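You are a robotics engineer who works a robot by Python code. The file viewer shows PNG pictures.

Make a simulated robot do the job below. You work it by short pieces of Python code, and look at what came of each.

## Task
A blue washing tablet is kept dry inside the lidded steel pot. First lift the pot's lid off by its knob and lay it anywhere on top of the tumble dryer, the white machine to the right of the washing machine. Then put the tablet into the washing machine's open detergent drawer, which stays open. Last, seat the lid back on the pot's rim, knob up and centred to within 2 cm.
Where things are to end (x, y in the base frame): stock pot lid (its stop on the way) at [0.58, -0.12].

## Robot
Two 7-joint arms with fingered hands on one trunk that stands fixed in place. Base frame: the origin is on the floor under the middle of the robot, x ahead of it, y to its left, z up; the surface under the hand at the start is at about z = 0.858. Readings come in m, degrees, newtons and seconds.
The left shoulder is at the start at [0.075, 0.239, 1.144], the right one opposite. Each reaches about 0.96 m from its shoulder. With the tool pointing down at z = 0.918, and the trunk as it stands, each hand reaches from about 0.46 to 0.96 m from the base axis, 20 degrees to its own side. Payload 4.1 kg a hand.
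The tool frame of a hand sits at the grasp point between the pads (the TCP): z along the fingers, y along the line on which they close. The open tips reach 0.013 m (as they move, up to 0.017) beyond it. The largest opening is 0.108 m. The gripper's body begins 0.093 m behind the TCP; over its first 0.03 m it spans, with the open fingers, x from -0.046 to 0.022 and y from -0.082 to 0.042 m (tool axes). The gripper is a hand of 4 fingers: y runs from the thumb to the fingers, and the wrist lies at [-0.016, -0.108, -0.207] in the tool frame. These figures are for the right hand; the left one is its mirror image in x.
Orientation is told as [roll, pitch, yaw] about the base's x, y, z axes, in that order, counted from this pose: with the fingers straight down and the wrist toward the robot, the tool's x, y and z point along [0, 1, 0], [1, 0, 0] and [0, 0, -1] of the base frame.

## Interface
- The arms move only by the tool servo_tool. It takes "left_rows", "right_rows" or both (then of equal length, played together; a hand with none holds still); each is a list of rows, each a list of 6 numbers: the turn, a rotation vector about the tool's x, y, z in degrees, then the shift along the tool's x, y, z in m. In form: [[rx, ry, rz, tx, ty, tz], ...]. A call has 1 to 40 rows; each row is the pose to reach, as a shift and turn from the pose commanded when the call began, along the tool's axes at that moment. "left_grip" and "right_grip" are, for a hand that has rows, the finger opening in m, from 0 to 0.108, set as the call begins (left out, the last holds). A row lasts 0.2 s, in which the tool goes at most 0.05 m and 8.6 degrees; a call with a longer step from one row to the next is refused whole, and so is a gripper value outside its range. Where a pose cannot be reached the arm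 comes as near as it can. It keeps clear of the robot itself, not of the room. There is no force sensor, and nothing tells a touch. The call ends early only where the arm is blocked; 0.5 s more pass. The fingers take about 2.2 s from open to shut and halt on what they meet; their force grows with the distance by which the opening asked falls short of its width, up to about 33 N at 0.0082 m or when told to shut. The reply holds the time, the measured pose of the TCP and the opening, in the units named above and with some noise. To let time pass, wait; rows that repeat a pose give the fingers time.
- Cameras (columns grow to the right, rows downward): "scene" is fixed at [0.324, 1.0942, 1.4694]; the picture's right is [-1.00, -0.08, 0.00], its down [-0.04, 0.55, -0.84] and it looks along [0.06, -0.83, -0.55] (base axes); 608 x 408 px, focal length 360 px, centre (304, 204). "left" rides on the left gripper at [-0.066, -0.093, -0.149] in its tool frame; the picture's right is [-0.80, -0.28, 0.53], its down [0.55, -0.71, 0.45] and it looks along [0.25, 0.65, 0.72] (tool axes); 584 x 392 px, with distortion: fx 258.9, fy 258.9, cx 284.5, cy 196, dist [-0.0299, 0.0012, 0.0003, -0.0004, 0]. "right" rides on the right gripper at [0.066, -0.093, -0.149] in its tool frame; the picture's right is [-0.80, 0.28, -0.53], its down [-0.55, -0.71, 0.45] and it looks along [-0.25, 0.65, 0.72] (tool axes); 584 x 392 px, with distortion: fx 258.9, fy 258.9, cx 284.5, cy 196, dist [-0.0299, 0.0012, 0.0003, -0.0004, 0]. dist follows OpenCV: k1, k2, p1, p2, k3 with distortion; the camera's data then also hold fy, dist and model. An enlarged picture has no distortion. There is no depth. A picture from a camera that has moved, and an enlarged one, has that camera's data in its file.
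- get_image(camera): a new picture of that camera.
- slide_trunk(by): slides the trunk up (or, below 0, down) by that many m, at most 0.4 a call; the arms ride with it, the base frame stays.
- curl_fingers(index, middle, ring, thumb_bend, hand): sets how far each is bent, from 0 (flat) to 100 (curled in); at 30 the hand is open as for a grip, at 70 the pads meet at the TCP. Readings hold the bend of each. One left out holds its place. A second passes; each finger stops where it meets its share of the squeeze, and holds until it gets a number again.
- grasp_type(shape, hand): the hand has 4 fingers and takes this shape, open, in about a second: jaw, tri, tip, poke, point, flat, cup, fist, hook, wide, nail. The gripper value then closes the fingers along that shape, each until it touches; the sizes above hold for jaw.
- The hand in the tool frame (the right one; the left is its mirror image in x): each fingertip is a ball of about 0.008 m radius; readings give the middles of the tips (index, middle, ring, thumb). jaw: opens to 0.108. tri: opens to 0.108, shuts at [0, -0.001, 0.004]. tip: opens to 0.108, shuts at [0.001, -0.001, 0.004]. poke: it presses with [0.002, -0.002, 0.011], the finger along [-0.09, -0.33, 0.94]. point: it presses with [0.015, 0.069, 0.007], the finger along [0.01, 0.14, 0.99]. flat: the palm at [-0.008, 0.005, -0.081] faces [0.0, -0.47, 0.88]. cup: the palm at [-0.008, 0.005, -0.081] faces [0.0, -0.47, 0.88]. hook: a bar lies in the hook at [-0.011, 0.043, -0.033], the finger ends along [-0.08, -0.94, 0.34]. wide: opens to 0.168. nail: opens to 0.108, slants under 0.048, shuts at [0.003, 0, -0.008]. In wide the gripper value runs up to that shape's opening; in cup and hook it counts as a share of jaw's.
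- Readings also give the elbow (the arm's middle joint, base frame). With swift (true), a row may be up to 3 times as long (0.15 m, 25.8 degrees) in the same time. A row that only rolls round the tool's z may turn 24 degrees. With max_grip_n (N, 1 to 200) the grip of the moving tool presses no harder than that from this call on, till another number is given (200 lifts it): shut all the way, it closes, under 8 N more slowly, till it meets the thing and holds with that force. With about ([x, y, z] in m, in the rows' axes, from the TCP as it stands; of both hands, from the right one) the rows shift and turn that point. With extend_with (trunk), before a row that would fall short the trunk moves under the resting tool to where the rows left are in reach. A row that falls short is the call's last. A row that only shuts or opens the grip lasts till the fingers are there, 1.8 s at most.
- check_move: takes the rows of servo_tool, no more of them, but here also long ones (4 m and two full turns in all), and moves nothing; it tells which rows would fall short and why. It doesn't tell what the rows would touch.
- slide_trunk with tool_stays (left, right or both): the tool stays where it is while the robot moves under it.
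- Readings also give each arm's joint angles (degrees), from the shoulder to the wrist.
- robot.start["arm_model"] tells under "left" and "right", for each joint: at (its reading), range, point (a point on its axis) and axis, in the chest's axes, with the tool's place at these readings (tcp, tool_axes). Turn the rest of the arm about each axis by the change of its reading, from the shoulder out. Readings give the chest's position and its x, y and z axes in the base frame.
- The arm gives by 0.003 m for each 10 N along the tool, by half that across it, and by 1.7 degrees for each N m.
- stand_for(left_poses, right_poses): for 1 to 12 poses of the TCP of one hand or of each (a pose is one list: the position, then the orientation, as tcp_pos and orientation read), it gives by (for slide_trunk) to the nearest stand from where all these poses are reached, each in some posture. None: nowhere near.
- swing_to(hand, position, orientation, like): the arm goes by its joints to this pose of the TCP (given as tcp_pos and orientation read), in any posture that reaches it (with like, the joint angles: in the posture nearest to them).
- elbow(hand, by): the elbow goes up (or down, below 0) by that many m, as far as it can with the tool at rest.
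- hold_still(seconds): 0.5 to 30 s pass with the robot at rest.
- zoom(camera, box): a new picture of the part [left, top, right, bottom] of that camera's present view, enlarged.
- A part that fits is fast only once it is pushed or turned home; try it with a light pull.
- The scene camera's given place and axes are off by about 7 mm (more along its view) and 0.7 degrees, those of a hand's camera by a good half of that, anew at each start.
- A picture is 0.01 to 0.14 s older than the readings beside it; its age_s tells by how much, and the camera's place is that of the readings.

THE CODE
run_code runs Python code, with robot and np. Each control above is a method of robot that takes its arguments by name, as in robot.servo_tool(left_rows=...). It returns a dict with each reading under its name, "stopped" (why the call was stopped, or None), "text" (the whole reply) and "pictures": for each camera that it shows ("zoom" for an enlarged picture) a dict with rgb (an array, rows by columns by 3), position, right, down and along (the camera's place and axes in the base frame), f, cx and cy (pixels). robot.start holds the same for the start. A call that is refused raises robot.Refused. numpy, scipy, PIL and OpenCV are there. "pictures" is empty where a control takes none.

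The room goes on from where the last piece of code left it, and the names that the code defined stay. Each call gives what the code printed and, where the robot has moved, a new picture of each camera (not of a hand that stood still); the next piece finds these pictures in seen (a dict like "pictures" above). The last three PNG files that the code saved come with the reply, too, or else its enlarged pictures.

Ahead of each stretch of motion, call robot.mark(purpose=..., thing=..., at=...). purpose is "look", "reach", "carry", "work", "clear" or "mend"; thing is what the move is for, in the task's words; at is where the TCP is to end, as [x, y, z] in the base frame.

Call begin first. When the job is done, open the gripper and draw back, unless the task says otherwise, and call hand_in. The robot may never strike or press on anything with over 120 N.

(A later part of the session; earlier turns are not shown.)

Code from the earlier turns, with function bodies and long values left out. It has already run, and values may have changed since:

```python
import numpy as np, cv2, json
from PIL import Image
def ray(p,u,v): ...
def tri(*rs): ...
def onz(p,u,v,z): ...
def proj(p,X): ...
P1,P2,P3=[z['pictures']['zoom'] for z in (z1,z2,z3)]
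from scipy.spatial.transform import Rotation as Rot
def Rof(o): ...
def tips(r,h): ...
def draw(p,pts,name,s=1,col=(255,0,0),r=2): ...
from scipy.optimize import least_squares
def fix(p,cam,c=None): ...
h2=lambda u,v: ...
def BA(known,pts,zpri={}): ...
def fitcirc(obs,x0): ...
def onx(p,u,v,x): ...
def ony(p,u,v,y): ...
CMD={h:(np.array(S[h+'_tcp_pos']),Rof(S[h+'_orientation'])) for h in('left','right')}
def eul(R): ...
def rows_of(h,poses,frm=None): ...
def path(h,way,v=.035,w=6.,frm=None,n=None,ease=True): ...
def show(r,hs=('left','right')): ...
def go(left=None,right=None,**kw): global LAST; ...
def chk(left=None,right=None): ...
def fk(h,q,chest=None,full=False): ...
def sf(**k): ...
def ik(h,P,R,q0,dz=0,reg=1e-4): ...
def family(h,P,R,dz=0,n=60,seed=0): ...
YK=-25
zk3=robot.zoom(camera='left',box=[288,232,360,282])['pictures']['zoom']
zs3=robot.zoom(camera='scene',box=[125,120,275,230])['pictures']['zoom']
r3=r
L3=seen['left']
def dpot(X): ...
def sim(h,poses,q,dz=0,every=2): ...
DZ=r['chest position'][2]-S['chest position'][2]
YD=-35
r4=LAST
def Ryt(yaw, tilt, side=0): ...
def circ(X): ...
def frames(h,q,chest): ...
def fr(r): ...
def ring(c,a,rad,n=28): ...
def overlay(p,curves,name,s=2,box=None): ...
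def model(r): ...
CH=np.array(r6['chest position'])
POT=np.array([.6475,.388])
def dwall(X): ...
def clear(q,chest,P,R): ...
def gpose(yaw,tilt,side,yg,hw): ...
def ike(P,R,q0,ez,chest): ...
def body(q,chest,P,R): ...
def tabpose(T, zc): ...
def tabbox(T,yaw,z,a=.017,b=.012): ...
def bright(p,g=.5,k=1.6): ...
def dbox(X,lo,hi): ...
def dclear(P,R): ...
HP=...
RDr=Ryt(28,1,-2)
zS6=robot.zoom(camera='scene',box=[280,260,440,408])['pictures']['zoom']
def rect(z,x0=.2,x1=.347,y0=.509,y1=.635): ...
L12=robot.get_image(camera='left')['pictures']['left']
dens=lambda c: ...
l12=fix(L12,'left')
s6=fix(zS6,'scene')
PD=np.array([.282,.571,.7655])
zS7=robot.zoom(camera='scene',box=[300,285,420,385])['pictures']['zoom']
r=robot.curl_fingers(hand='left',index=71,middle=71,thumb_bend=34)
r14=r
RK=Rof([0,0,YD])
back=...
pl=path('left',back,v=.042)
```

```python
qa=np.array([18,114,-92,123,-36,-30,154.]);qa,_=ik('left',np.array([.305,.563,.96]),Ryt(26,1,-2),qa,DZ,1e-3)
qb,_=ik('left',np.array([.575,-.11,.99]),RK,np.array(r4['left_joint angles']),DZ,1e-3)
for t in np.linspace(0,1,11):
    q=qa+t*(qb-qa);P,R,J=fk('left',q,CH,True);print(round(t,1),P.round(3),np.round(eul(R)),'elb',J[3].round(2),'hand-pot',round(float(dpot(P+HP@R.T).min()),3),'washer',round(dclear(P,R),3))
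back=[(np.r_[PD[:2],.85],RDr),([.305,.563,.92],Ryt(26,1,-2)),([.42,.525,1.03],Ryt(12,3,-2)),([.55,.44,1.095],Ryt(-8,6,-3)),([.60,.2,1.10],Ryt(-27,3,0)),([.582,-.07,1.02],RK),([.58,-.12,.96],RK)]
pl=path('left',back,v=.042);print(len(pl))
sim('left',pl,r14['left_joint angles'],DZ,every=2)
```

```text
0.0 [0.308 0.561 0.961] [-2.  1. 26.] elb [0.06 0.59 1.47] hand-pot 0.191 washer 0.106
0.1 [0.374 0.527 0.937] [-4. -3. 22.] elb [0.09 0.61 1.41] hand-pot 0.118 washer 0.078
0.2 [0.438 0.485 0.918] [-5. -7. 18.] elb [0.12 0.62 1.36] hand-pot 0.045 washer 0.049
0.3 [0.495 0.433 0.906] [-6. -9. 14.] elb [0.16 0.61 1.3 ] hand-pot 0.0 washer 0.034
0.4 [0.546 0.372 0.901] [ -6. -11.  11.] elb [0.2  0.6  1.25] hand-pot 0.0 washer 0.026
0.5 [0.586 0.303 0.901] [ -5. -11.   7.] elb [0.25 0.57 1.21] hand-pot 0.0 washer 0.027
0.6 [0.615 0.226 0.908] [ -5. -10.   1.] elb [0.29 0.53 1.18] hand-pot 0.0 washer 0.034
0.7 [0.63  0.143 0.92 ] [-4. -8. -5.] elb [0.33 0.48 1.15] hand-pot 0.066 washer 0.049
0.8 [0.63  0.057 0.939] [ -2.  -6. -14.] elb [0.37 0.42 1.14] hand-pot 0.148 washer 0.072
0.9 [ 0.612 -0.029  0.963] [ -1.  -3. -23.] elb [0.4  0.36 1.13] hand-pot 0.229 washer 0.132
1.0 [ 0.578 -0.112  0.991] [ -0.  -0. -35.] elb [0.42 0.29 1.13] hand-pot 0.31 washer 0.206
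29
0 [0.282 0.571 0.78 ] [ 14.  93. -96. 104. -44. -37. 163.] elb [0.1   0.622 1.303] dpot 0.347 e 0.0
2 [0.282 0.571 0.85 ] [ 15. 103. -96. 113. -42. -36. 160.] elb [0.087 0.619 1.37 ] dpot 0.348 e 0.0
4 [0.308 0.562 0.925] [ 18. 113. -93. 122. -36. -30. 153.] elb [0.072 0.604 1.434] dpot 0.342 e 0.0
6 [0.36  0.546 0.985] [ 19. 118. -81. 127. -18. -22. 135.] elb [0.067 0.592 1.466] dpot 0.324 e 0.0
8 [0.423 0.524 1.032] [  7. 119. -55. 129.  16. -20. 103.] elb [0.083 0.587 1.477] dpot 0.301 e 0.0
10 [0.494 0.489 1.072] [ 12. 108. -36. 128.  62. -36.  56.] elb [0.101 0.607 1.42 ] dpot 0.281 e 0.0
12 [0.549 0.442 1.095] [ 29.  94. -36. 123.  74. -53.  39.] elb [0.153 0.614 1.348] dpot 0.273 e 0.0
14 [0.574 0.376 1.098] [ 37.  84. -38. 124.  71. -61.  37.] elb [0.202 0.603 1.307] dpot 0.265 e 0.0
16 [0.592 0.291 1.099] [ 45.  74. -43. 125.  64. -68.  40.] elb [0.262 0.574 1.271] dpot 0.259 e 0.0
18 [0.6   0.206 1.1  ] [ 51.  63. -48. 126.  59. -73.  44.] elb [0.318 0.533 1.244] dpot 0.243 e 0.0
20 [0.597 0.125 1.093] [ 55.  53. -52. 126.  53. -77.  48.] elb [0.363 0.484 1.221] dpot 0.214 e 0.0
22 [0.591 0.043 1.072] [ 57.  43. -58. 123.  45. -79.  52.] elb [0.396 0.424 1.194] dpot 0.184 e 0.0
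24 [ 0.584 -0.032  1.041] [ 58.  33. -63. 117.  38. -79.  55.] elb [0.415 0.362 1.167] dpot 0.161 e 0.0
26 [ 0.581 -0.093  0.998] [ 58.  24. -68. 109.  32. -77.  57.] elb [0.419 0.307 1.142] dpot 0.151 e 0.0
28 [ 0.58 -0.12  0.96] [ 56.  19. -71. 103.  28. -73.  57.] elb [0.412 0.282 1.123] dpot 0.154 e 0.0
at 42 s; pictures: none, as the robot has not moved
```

```python
robot.mark(purpose='clear',thing='blue washing tablet',at=list(map(float,pl[12][0])))
r=go(left=pl[:13])
if r['stopped'] is None and r['left_joint angles'][0]>15 and r['left_joint angles'][1]<105:
    c=chk(left=pl[13:])
    if 'every row is in reach' in c['text']:
        robot.mark(purpose='reach',thing="stock pot lid's knob",at=[.58,-.12,.91])
        r=go(left=pl[13:],left_grip=.072,max_grip_n=28);print(r['left_fingertips'])
r15=r
zS9=robot.zoom(camera='scene',box=[300,285,420,385])['pictures']['zoom']
```

```text
t 45.7 stopped None
left [0.5497, 0.4409, 1.0946] [-3.0, 5.9, -8.3] open 0.0483 bend [71.0, 71.0, 95.0, 34.0] q [24.0, 92.9, -29.9, 123.6, 73.1, -54.5, 38.4] elbow [0.1504, 0.6154, 1.3447]
left err [ 0.0007 -0.001  -0.0002]
every row is in reach
left fingertips at the last pose, as now bent (base frame): [[0.579, -0.129, 0.957], [0.59, -0.115, 0.957], [0.589, -0.093, 1.02], [0.537, -0.081, 0.957]]
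t 50.0 stopped None
left [0.5807, -0.1193, 0.9604] [0.0, 0.0, -34.8] open 0.0733 bend [43.0, 43.0, 95.0, 43.0] q [54.3, 18.5, -68.6, 104.3, 27.0, -75.5, 55.8] elbow [0.4036, 0.282, 1.1098]
left err [0.0007 0.0007 0.0004]
[[-0.0085, 0.0436, 0.005], [0.0098, 0.0443, 0.0045], [0.0275, -0.0081, -0.0599], [0.0039, -0.0436, 0.0031]]
at 50 s; pictures: scene, left, 112_zoom.png
```

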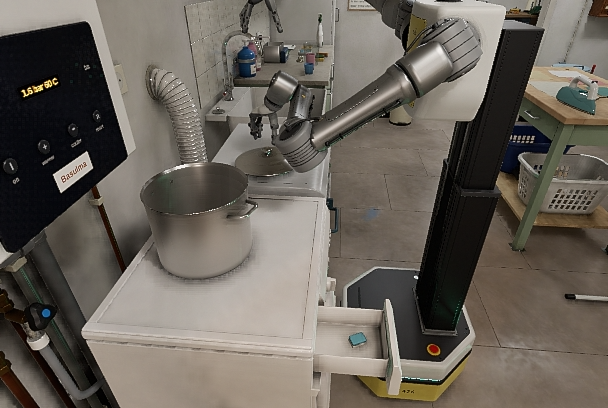

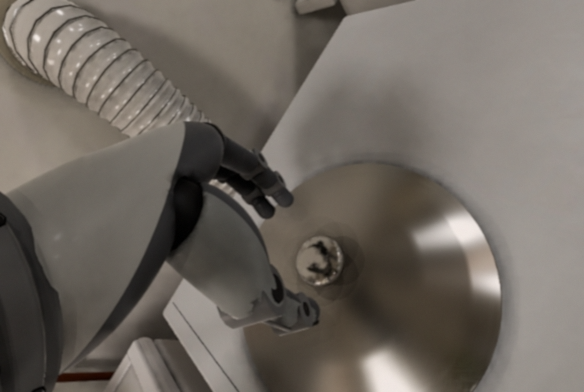

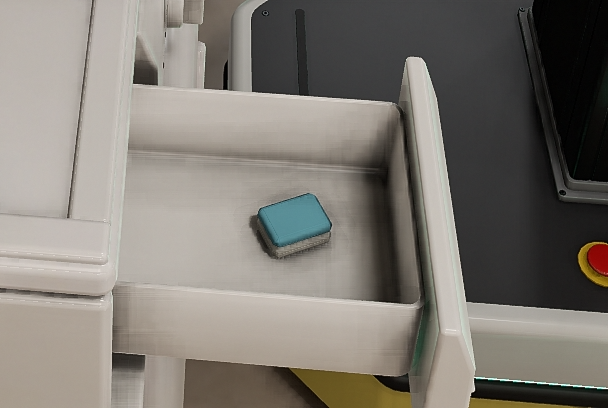

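```python
zk5=robot.zoom(camera='left',box=[283,236,355,286])['pictures']['zoom']
c=ring(np.array([.58,-.12,.9145]),np.array([0,0,1.]),.0212)
overlay(fix(zk5,'left'),[c,ring(np.array([.58,-.12,.9212]),np.array([0,0,1.]),.0115)],'a.png')
overlay(fix(zk3,'left'),[ring(np.array([.647,.3893,1.095]),np.array([0,0,1.]),.0212),ring(np.array([.647,.3893,1.1017]),np.array([0,0,1.]),.0115)],'b.png')
overlay(fix(seen['left'],'left'),[ring(np.array([.58,-.12,.8695]),np.array([0,0,1.]),.122,60)],'c.png')
```

```text
at 50 s; pictures: a.png, b.png, c.png
```

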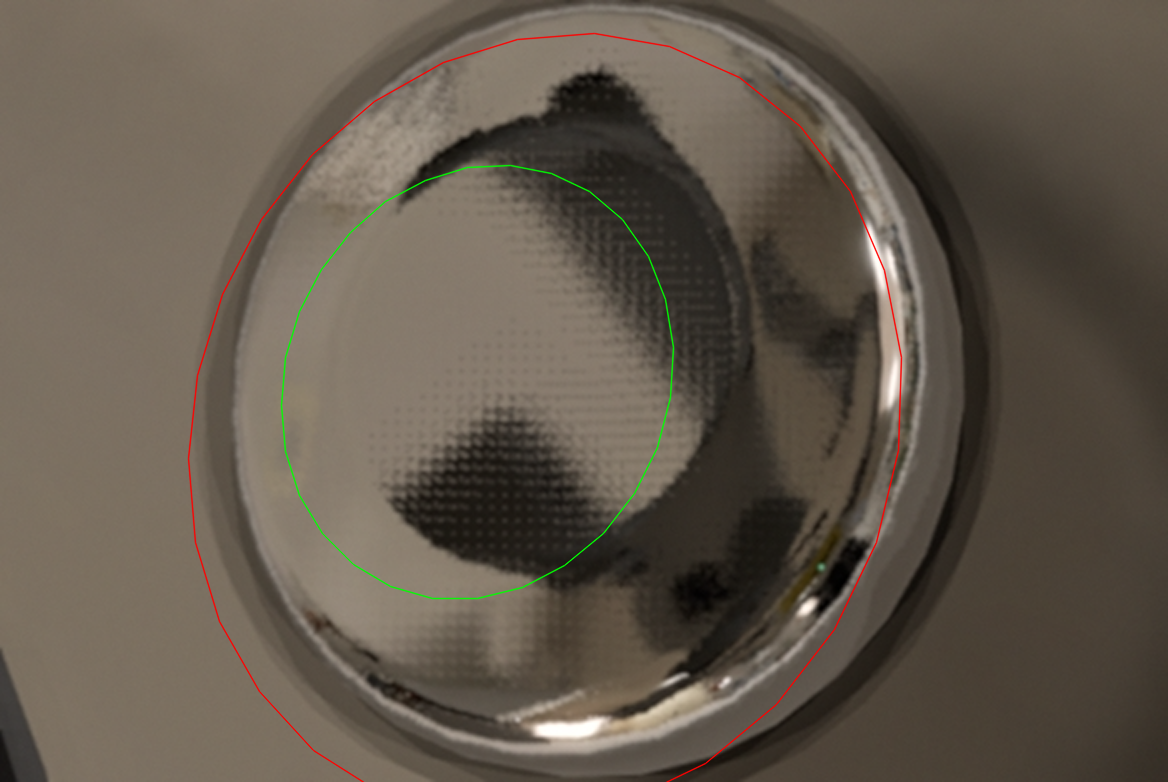

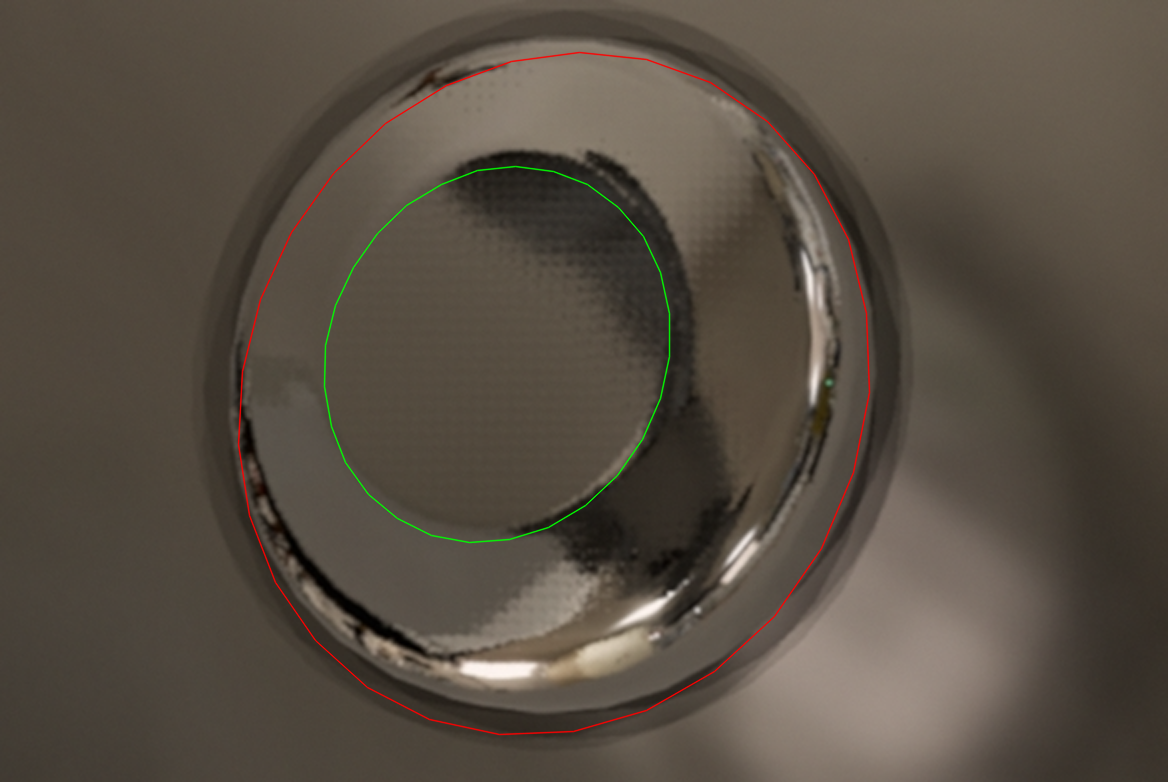

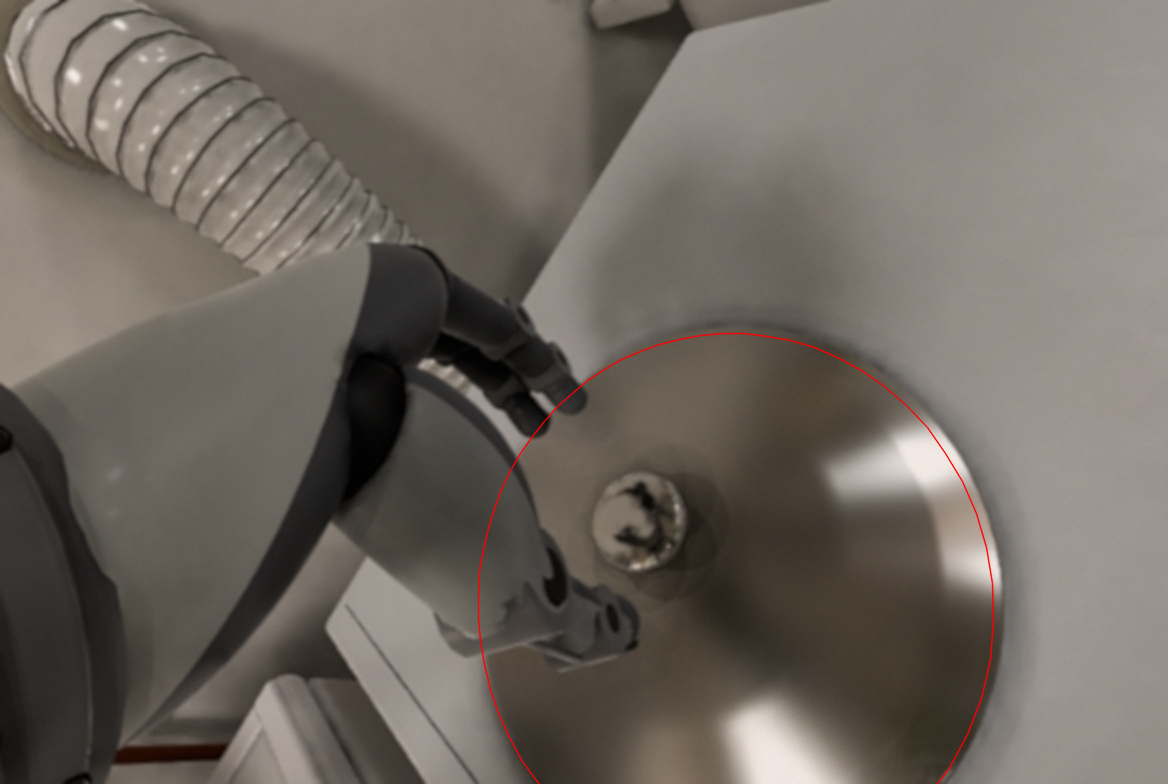

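```python
K2=np.array([.5785,-.1223,.9105])
robot.mark(purpose='reach',thing="stock pot lid's knob",at=list(map(float,K2)))
r=go(left=path('left',[(K2+[0,0,.025],RK),(K2,RK)],v=.018))
r=go(left=[CMD['left']],left_grip=0.0,max_grip_n=28);r16=r
print(r['left_fingertips'])
zs10=robot.zoom(camera='scene',box=[225,115,305,180])['pictures']['zoom']
```

```text
t 51.4 stopped None
left [0.5788, -0.122, 0.9109] [0.0, 0.0, -34.8] open 0.0733 bend [43.0, 43.0, 95.0, 43.0] q [51.2, 17.3, -71.8, 99.5, 23.1, -70.2, 56.0] elbow [0.3915, 0.2774, 1.0866]
left err [0.0003 0.0003 0.0004]
t 54.7 stopped None
left [0.5789, -0.1219, 0.9106] [0.0, 0.0, -34.8] open 0.0243 bend [61.0, 63.0, 100.0, 58.0] q [51.1, 17.4, -71.8, 99.5, 23.0, -70.2, 56.0] elbow [0.39, 0.2774, 1.0918]
left err [0.0004 0.0004 0.0001]
[[-0.0096, 0.018, 0.0032], [0.01, 0.0182, 0.0039], [0.0273, -0.0046, -0.0706], [0.0012, -0.0226, 0.0024]]
at 55 s; pictures: scene, left, 117_zoom.png
```

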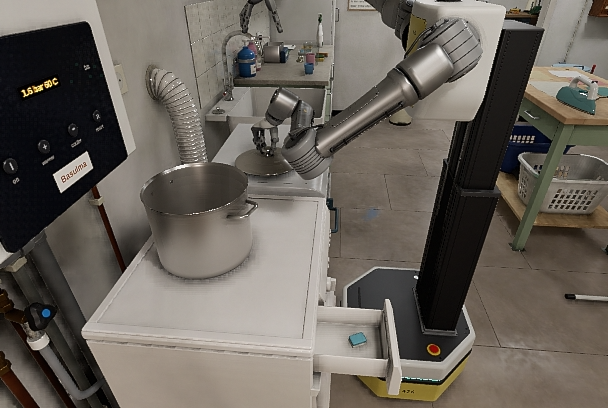

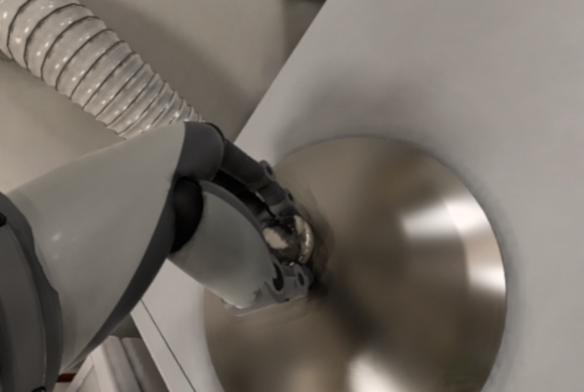

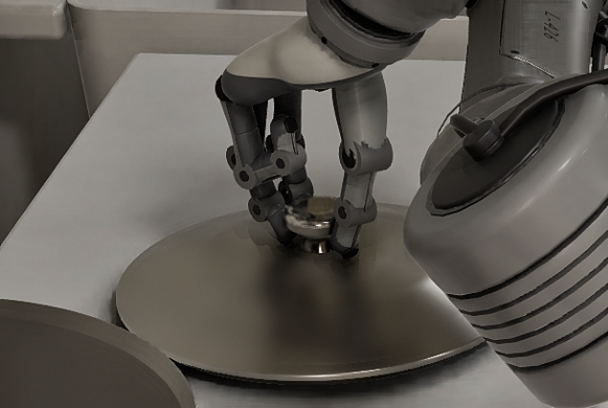

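```python
KF=np.array([.647,.3893,1.091]);RF=Rof([0,0,YK])
pl=path('left',[(K2+[0,.002,.04],RK),([.584,-.07,1.035],RK),([.60,.09,1.13],Rof([0,0,-30])),([.635,.31,1.14],Rof([0,0,-26])),(KF+[0,0,.028],RF)],v=.035)
print([round(float(dpot(ring(P-[0,0,.052],np.array([0,0,1.]),.123)).min()),3) for P,R in pl])
c=chk(left=pl)
if 'every row is in reach' in c['text']:
    robot.mark(purpose='carry',thing='stock pot lid',at=list(map(float,KF)))
    r=go(left=pl);r17=r;print(r['left_fingertips'])
    zs11=robot.zoom(camera='scene',box=[125,120,275,230])['pictures']['zoom']
    L17=robot.get_image(camera='left')['pictures']['left']
    Z=np.array([0,0,1.])
    overlay(fix(zs11,'scene'),[ring(np.r_[POT,1.048],Z,.122,60),ring(np.r_[POT,1.05+.028],Z,.1225,60)],'a.png')
    e=cv2.Canny(cv2.GaussianBlur(L3['rgb'],(3,3),0),30,80);im=L17['rgb'].copy();im[e>0]=(255,0,0);Image.fromarray(cv2.resize(im,None,fx=2,fy=2)).save('b.png')
```

```text
[0.269, 0.267, 0.259, 0.241, 0.219, 0.197, 0.171, 0.142, 0.112, 0.084, 0.058, 0.036, 0.033, 0.035, 0.036, 0.037, 0.038, 0.037, 0.029, 0.021, 0.017]
every row is in reach
left fingertips at the last pose, as now bent (base frame): [[0.66, 0.372, 1.115], [0.667, 0.391, 1.115], [0.654, 0.416, 1.19], [0.626, 0.4, 1.116]]
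t 60.1 stopped None
left [0.6459, 0.3892, 1.1191] [0.2, 0.5, -24.9] open 0.0222 bend [61.0, 64.0, 100.0, 58.0] q [38.9, 74.9, -30.1, 111.4, 74.2, -64.3, 16.7] elbow [0.2425, 0.5806, 1.2635]
left err [-0.0011 -0.0001  0.0001]
[[-0.0096, 0.018, 0.0032], [0.0089, 0.0166, 0.0034], [0.0273, -0.0046, -0.0706], [0.0009, -0.0224, 0.0018]]
at 60 s; pictures: scene, left, a.png, b.png
```

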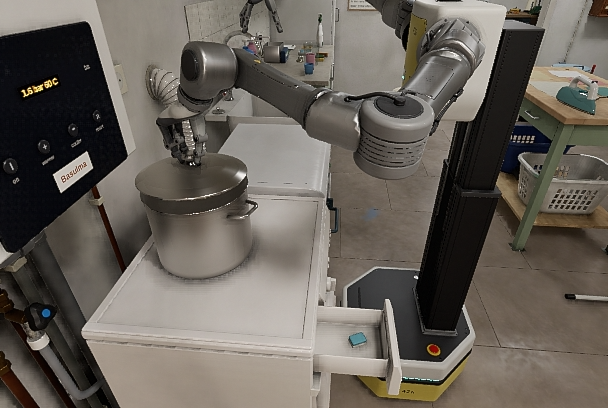

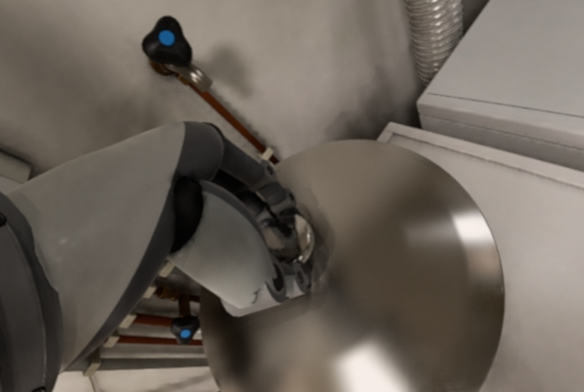

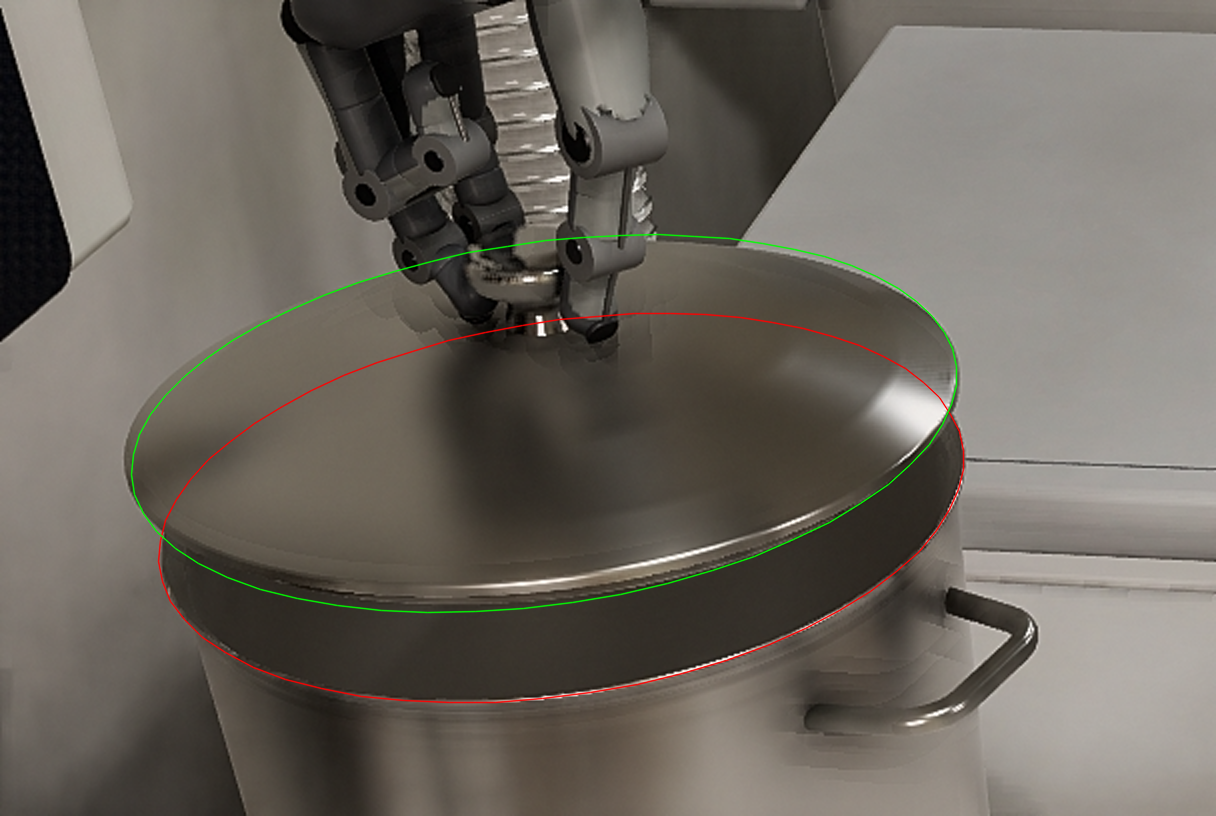

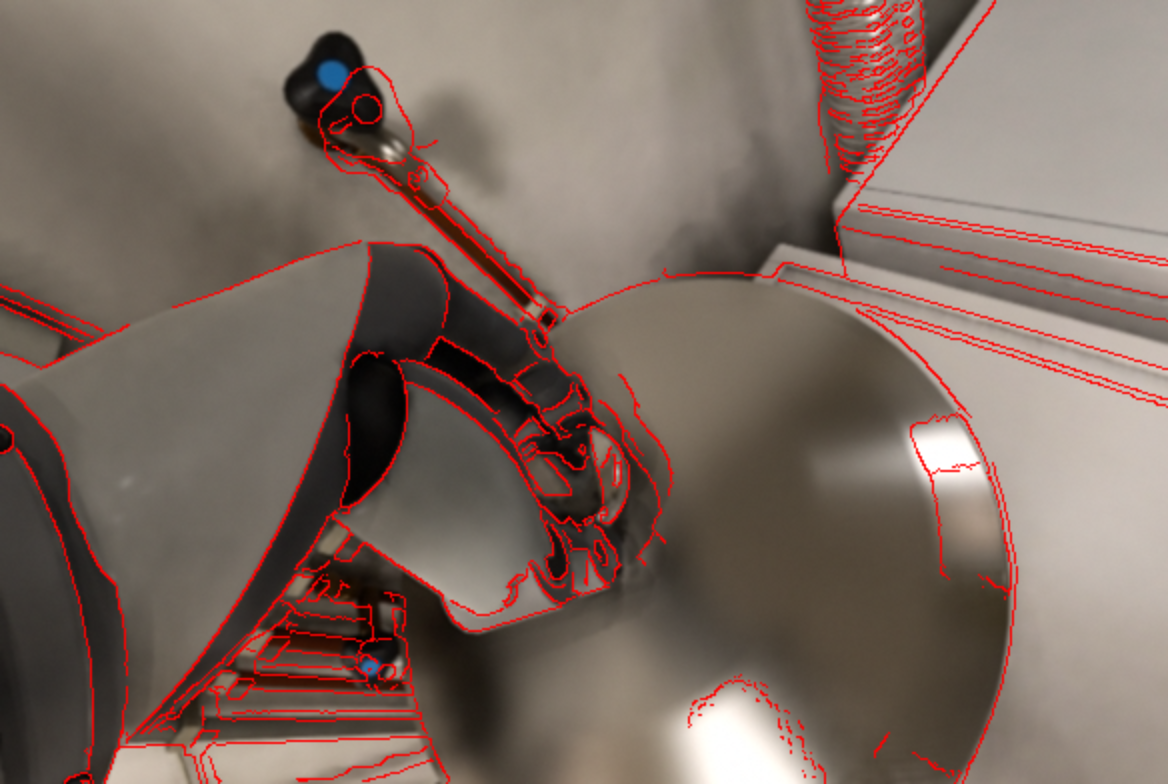

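```python
def fitlid(obs,x0,R=None):
    def res(x):
        n=np.array([x[3],x[4],1.]);n/=np.linalg.norm(n);r=[]
        for p,uvs in obs:
            for uv in uvs:
                o,d=ray(p,*uv);X=o+d*((x[:3]-o)@n)/(d@n);r.append(np.linalg.norm(X-x[:3])-(R or x[5]))
        return np.r_[r,1e-3*(x[5]-.123)]
    o=least_squares(res,x0);return o.x,np.abs(o.fun).max()
def edge(p,c,rad,angs,w=7):
    g=cv2.GaussianBlur(p['rgb'].astype(np.float32).mean(2),(0,0),.8);out=[];cu=proj(p,c)[0]
    from scipy.ndimage import map_coordinates
    for a in np.radians(angs):
        u=proj(p,c+rad*np.array([np.cos(a),np.sin(a),0]))[0];d=(u-cu)/np.linalg.norm(u-cu)
        t=np.arange(-w,w+.01,.25);U=u+t[:,None]*d
        if U.min()<1 or U[:,0].max()>g.shape[1]-2 or U[:,1].max()>g.shape[0]-2: continue
        v=np.abs(np.gradient(map_coordinates(g,U.T[::-1],order=1)));out.append(U[v.argmax()])
    return out
sA=fix(zs3,'scene');lA=fix(L3,'left');sB=fix(zs11,'scene');lB=fix(L17,'left')
eA=[h2(*u) for u in[(108,395),(140,322),(250,248),(680,170),(800,186),(900,226),(952,300),(925,370),(800,460),(650,514),(480,537),(300,526),(180,487)]]
eB=[h2(*u) for u in[(124,460),(156,388),(265,316),(700,240),(800,255),(900,290),(960,378),(935,440),(800,534),(650,584),(480,604),(300,590),(190,550)]]
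hA=edge(lA,np.array([.647,.389,1.10]),.1225,np.r_[-170:-50:12,-30:0:10]);hB=edge(lB,np.array([.646,.390,1.078]),.1225,np.r_[-170:-50:12,-30:0:10])
xa,ea=fitlid([(sA,eA),(lA,hA)],[.647,.389,1.1,0,0,.123]);xb,eb=fitlid([(sB,eB),(lB,hB)],[.647,.389,1.078,0,0,.123])
print(xa,ea,np.degrees(xa[3:5]));print(xb,eb,np.degrees(xb[3:5]))
print(r3['left_tcp_pos'],r17['left_tcp_pos'])
```

```text
[ 0.6463  0.389   1.1028 -0.0132  0.0065  0.122 ] 0.013016532050143304 [-0.7543  0.37  ]
[ 0.6469  0.3884  1.0789 -0.0144 -0.0124  0.1221] 0.013861020328364226 [-0.8241 -0.7096]
[0.6475, 0.3897, 1.1411] [0.6459, 0.3892, 1.1191]
at 60 s; pictures: none, as the robot has not moved
```

```python
def fitlid(obs,x0):
    def res(x):
        n=np.array([x[3],x[4],1.]);n/=np.linalg.norm(n);r=[]
        for p,uvs in obs:
            for uv in uvs:
                o,d=ray(p,*uv);X=o+d*((x[:3]-o)@n)/(d@n);r.append(np.linalg.norm(X-x[:3])-x[5])
        return np.array(r)
    o=least_squares(res,x0,loss='cauchy',f_scale=.001,x_scale=.01);return o.x,np.round(o.fun*1000,1)
hA=edge(lA,np.array([.647,.389,1.10]),.1225,np.r_[-150:-20:8],4);hB=edge(lB,np.array([.646,.390,1.078]),.1225,np.r_[-150:-20:8],4)
xa,ea=fitlid([(sA,eA),(lA,hA)],[.647,.389,1.1,0,0,.123]);xb,eb=fitlid([(sB,eB),(lB,hB)],[.647,.389,1.078,0,0,.123])
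print(xa,ea,np.degrees(xa[3:5]));print(xb,eb,np.degrees(xb[3:5]))
```

```text
[ 0.6457  0.3905  1.1035 -0.0056 -0.0007  0.1227] [ 0.4  1.7  1.3 -0.1  0.1 -0.1 -0.5 -1.2 -0.5  1.8  1.2 -0.1 -0.6 -0.5
  0.7 -0.1  0.7  0.5  0.5  2.5  0.3 -0.2  0.3 -0.6  0.  -0.5 -0.7 -1.
 -0.1 -9.6] [-0.3196 -0.0427]
[ 0.6467  0.3906  1.0802 -0.015  -0.02    0.1229] [ 0.   0.7 -1.  -0.2 -0.1  1.7  0.5 -0.1 -0.5  0.8  0.3 -0.2 -0.6 -0.4
  0.2 -0.6  0.3 -0.  -0.1 -0.1 -0.1 -0.1 -1.   0.5  0.4  0.3  0.1 -0.
  0.2 -9.2] [-0.8619 -1.1454]
at 60 s; pictures: none, as the robot has not moved
```

```python
RF2=Rot.from_rotvec(np.radians([-1.1,.5,0])).as_matrix()@RF
KF2=np.array([.6466,.3900,1.0905])
robot.mark(purpose='carry',thing='stock pot lid',at=list(map(float,KF2)))
r=go(left=[(np.r_[KF2[:2],z],RF2) for z in(1.113,1.106,1.099,1.094,KF2[2])]);r18=r;print(r['left_fingertips'])
zs12=robot.zoom(camera='scene',box=[120,140,280,290])['pictures']['zoom']
e=cv2.Canny(cv2.GaussianBlur(P1['rgb'],(3,3),0),30,80);im=zs12['rgb'].copy();im[e>0]=(255,0,0);Image.fromarray(cv2.resize(im,None,fx=2,fy=2)).save('b.png')
draw(zs12,[[0,0,5]],'a.png',2)
```

```text
t 61.6 stopped None
left [0.6458, 0.3889, 1.0914] [-1.4, 0.0, -24.9] open 0.0228 bend [61.0, 64.0, 100.0, 58.0] q [36.7, 74.1, -31.3, 110.2, 73.8, -60.9, 15.8] elbow [0.2388, 0.5868, 1.2543]
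left err [-0.0008 -0.0011  0.0009]
[[-0.0096, 0.018, 0.0032], [0.0089, 0.0166, 0.0034], [0.0273, -0.0046, -0.0706], [0.0009, -0.0224, 0.0018]]
at 62 s; pictures: scene, left, b.png, a.png
```

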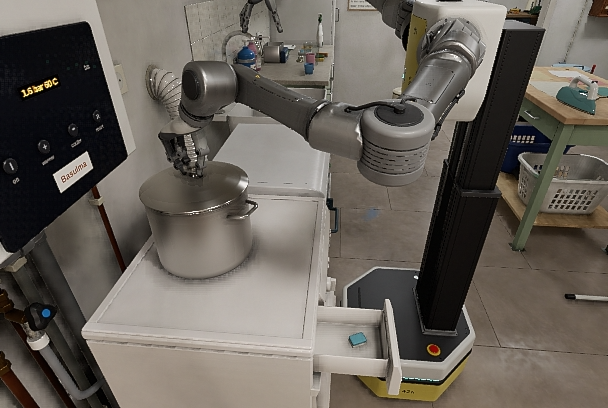

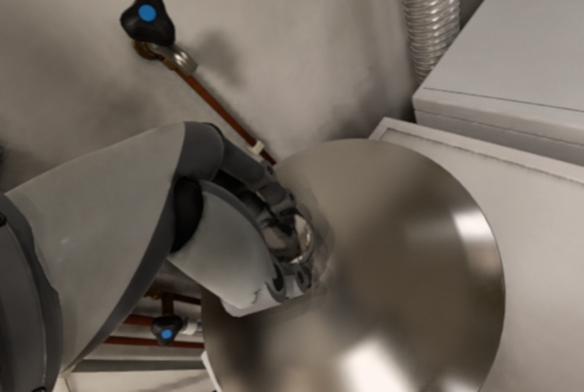

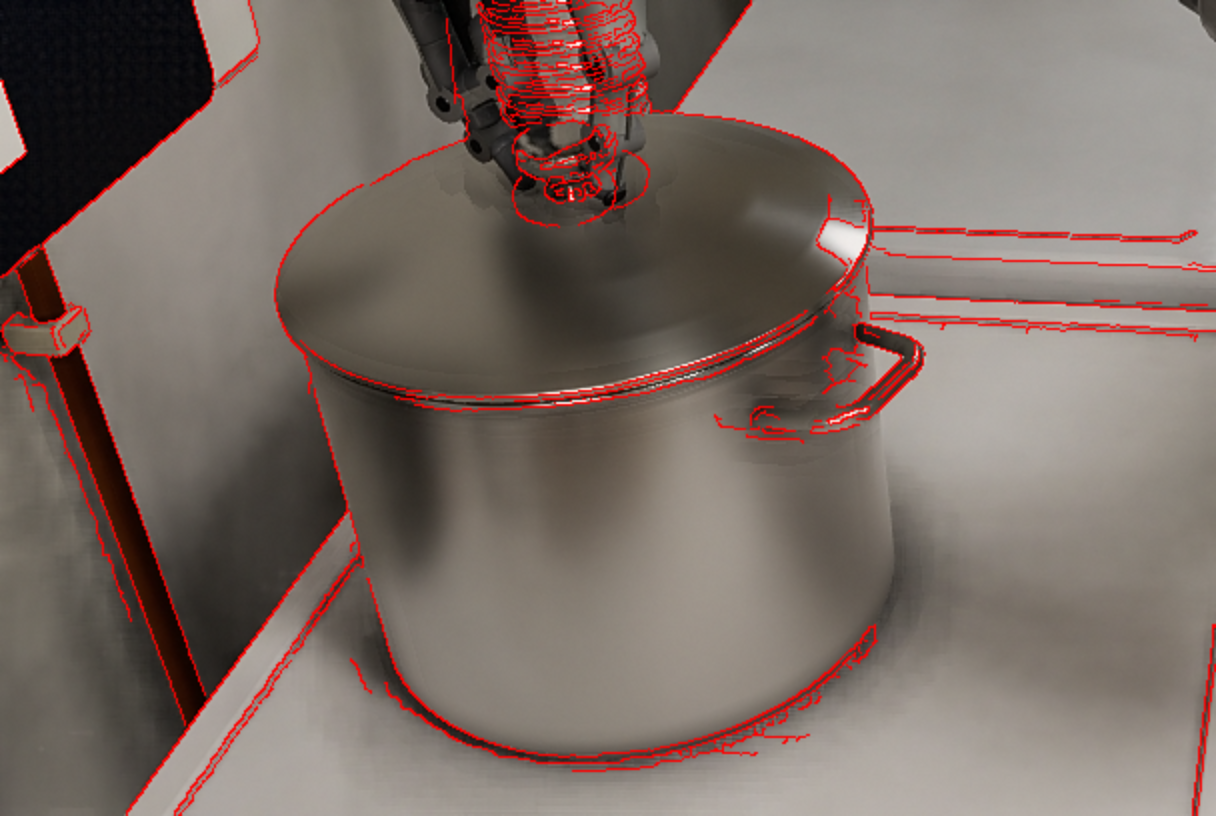

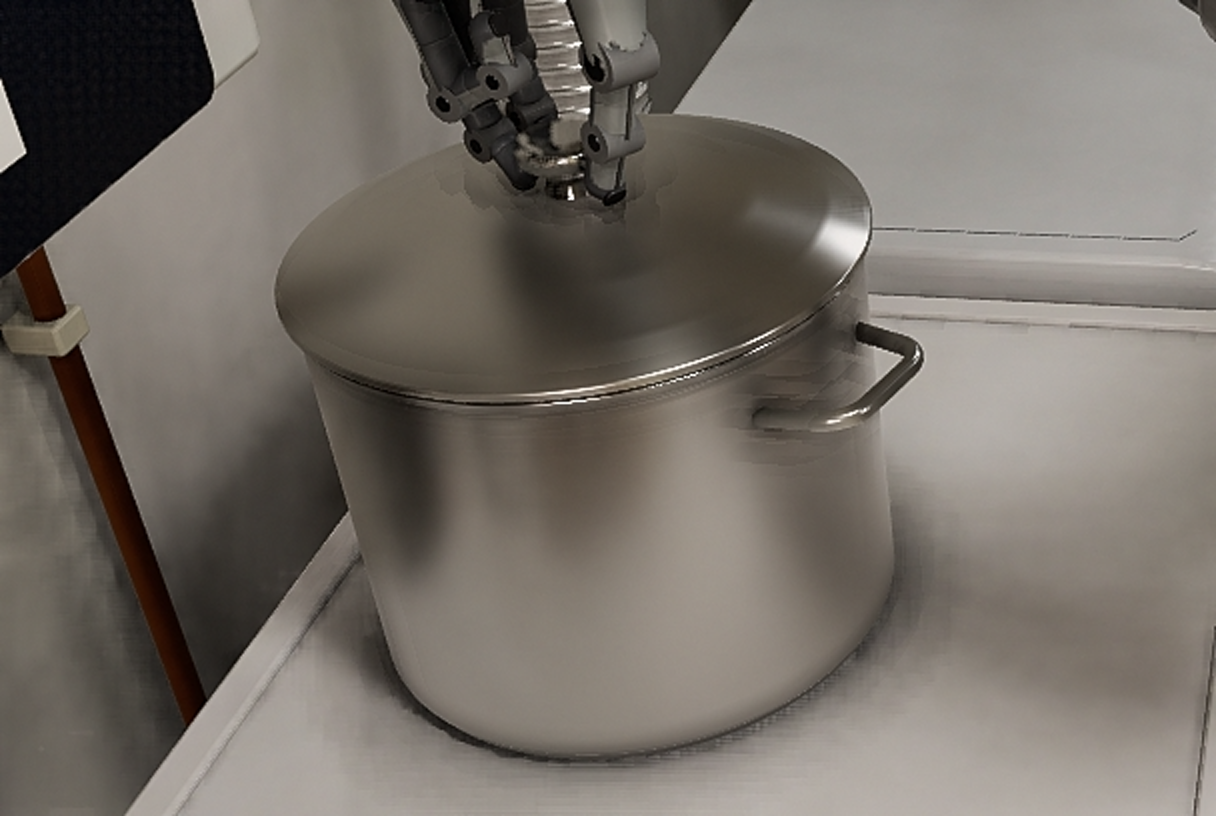

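```python
END=np.array([.57,.41,1.21])
robot.mark(purpose='clear',thing='stock pot lid',at=list(map(float,END)))
r=go(left=[CMD['left']],left_grip=.08)
if r['left_opening']>.06:
    r=go(left=path('left',[(KF2+[-.003,0,.045],RF2),(END,RF)],v=.03))
zs13=robot.zoom(camera='scene',box=[120,140,280,290])['pictures']['zoom']
e=cv2.Canny(cv2.GaussianBlur(P1['rgb'],(3,3),0),30,80);im=zs13['rgb'].copy();im[e>0]=(255,0,0);Image.fromarray(cv2.resize(im,None,fx=2,fy=2)).save('b.png')
draw(zs13,[[0,0,5]],'a.png',2)
zs14=robot.zoom(camera='scene',box=[290,280,430,408])['pictures']['zoom']
e=cv2.Canny(cv2.GaussianBlur(P2['rgb'],(3,3),0),30,80);im=zs14['rgb'].copy();im[e>0]=(255,0,0);Image.fromarray(im).save('c.png')
```

```text
t 63.6 stopped None
left [0.6465, 0.3899, 1.09] [-1.2, 0.1, -24.9] open 0.0785 bend [41.0, 40.0, 95.0, 41.0] q [36.8, 74.0, -31.5, 110.2, 73.6, -61.1, 15.9] elbow [0.2375, 0.583, 1.2524]
left err [-0.0001 -0.0001 -0.0005]
t 65.6 stopped None
left [0.5703, 0.4098, 1.2095] [0.3, -0.3, -24.8] open 0.0785 bend [41.0, 40.0, 95.0, 41.0] q [33.1, 91.8, -18.8, 121.8, 88.9, -62.9, 18.3] elbow [0.1687, 0.6093, 1.3507]
left err [ 0.0003 -0.0002 -0.0005]
at 66 s; pictures: scene, left, b.png, a.png, c.png
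```

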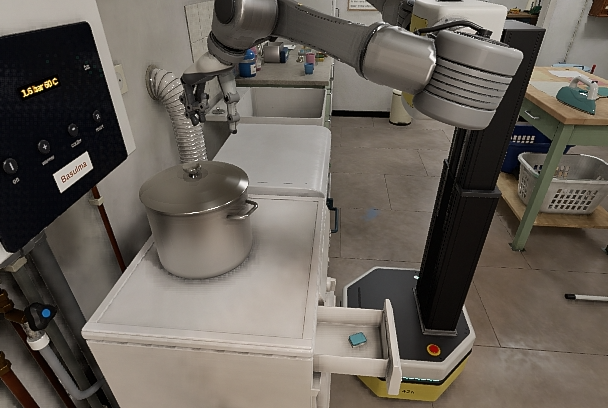

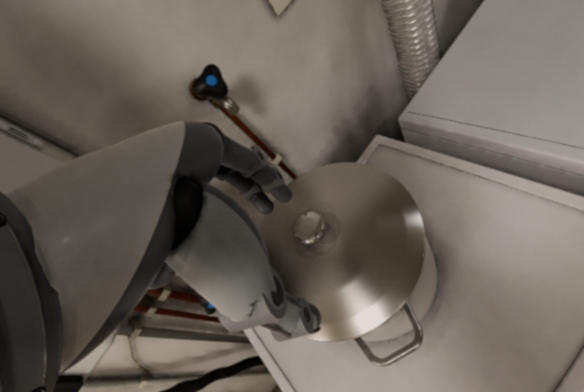

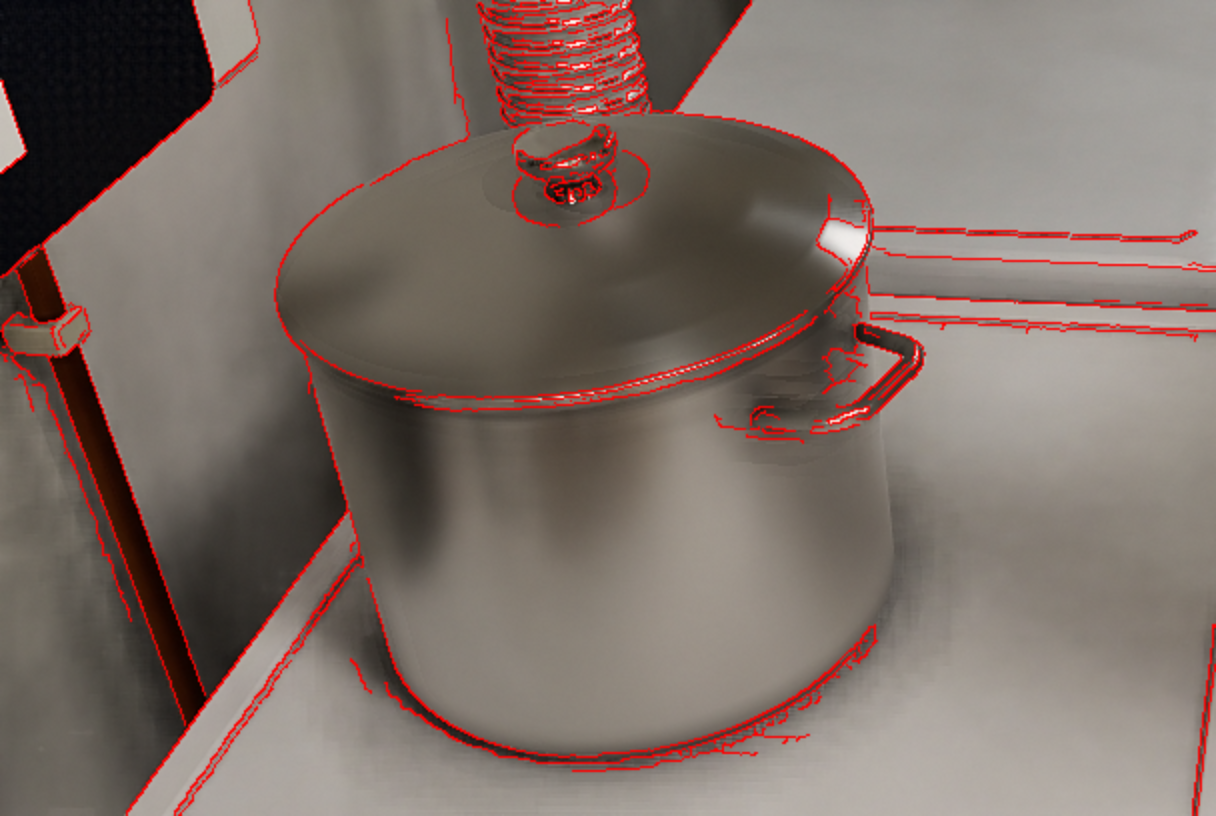

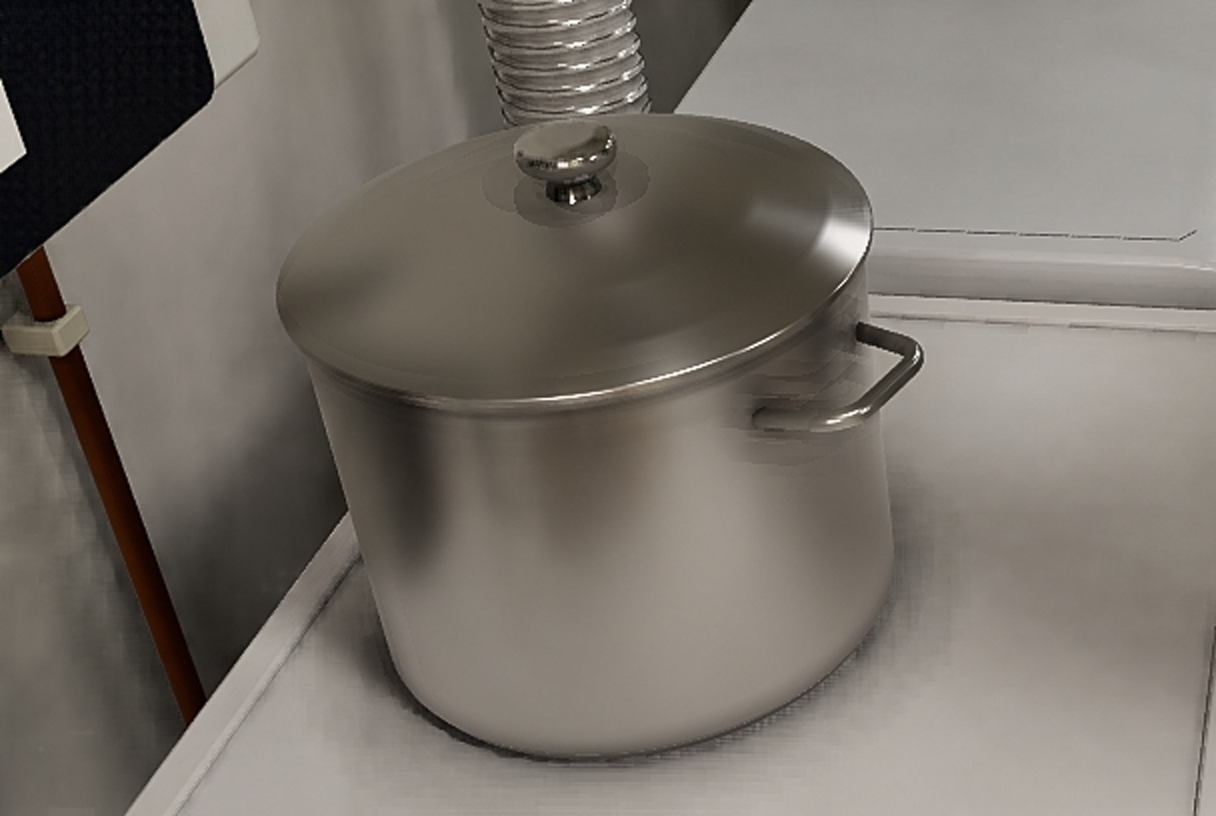

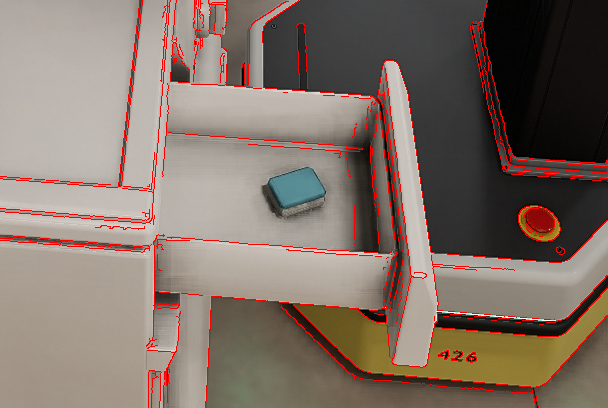

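Request:
hand_in()

```text
Handed in.
```

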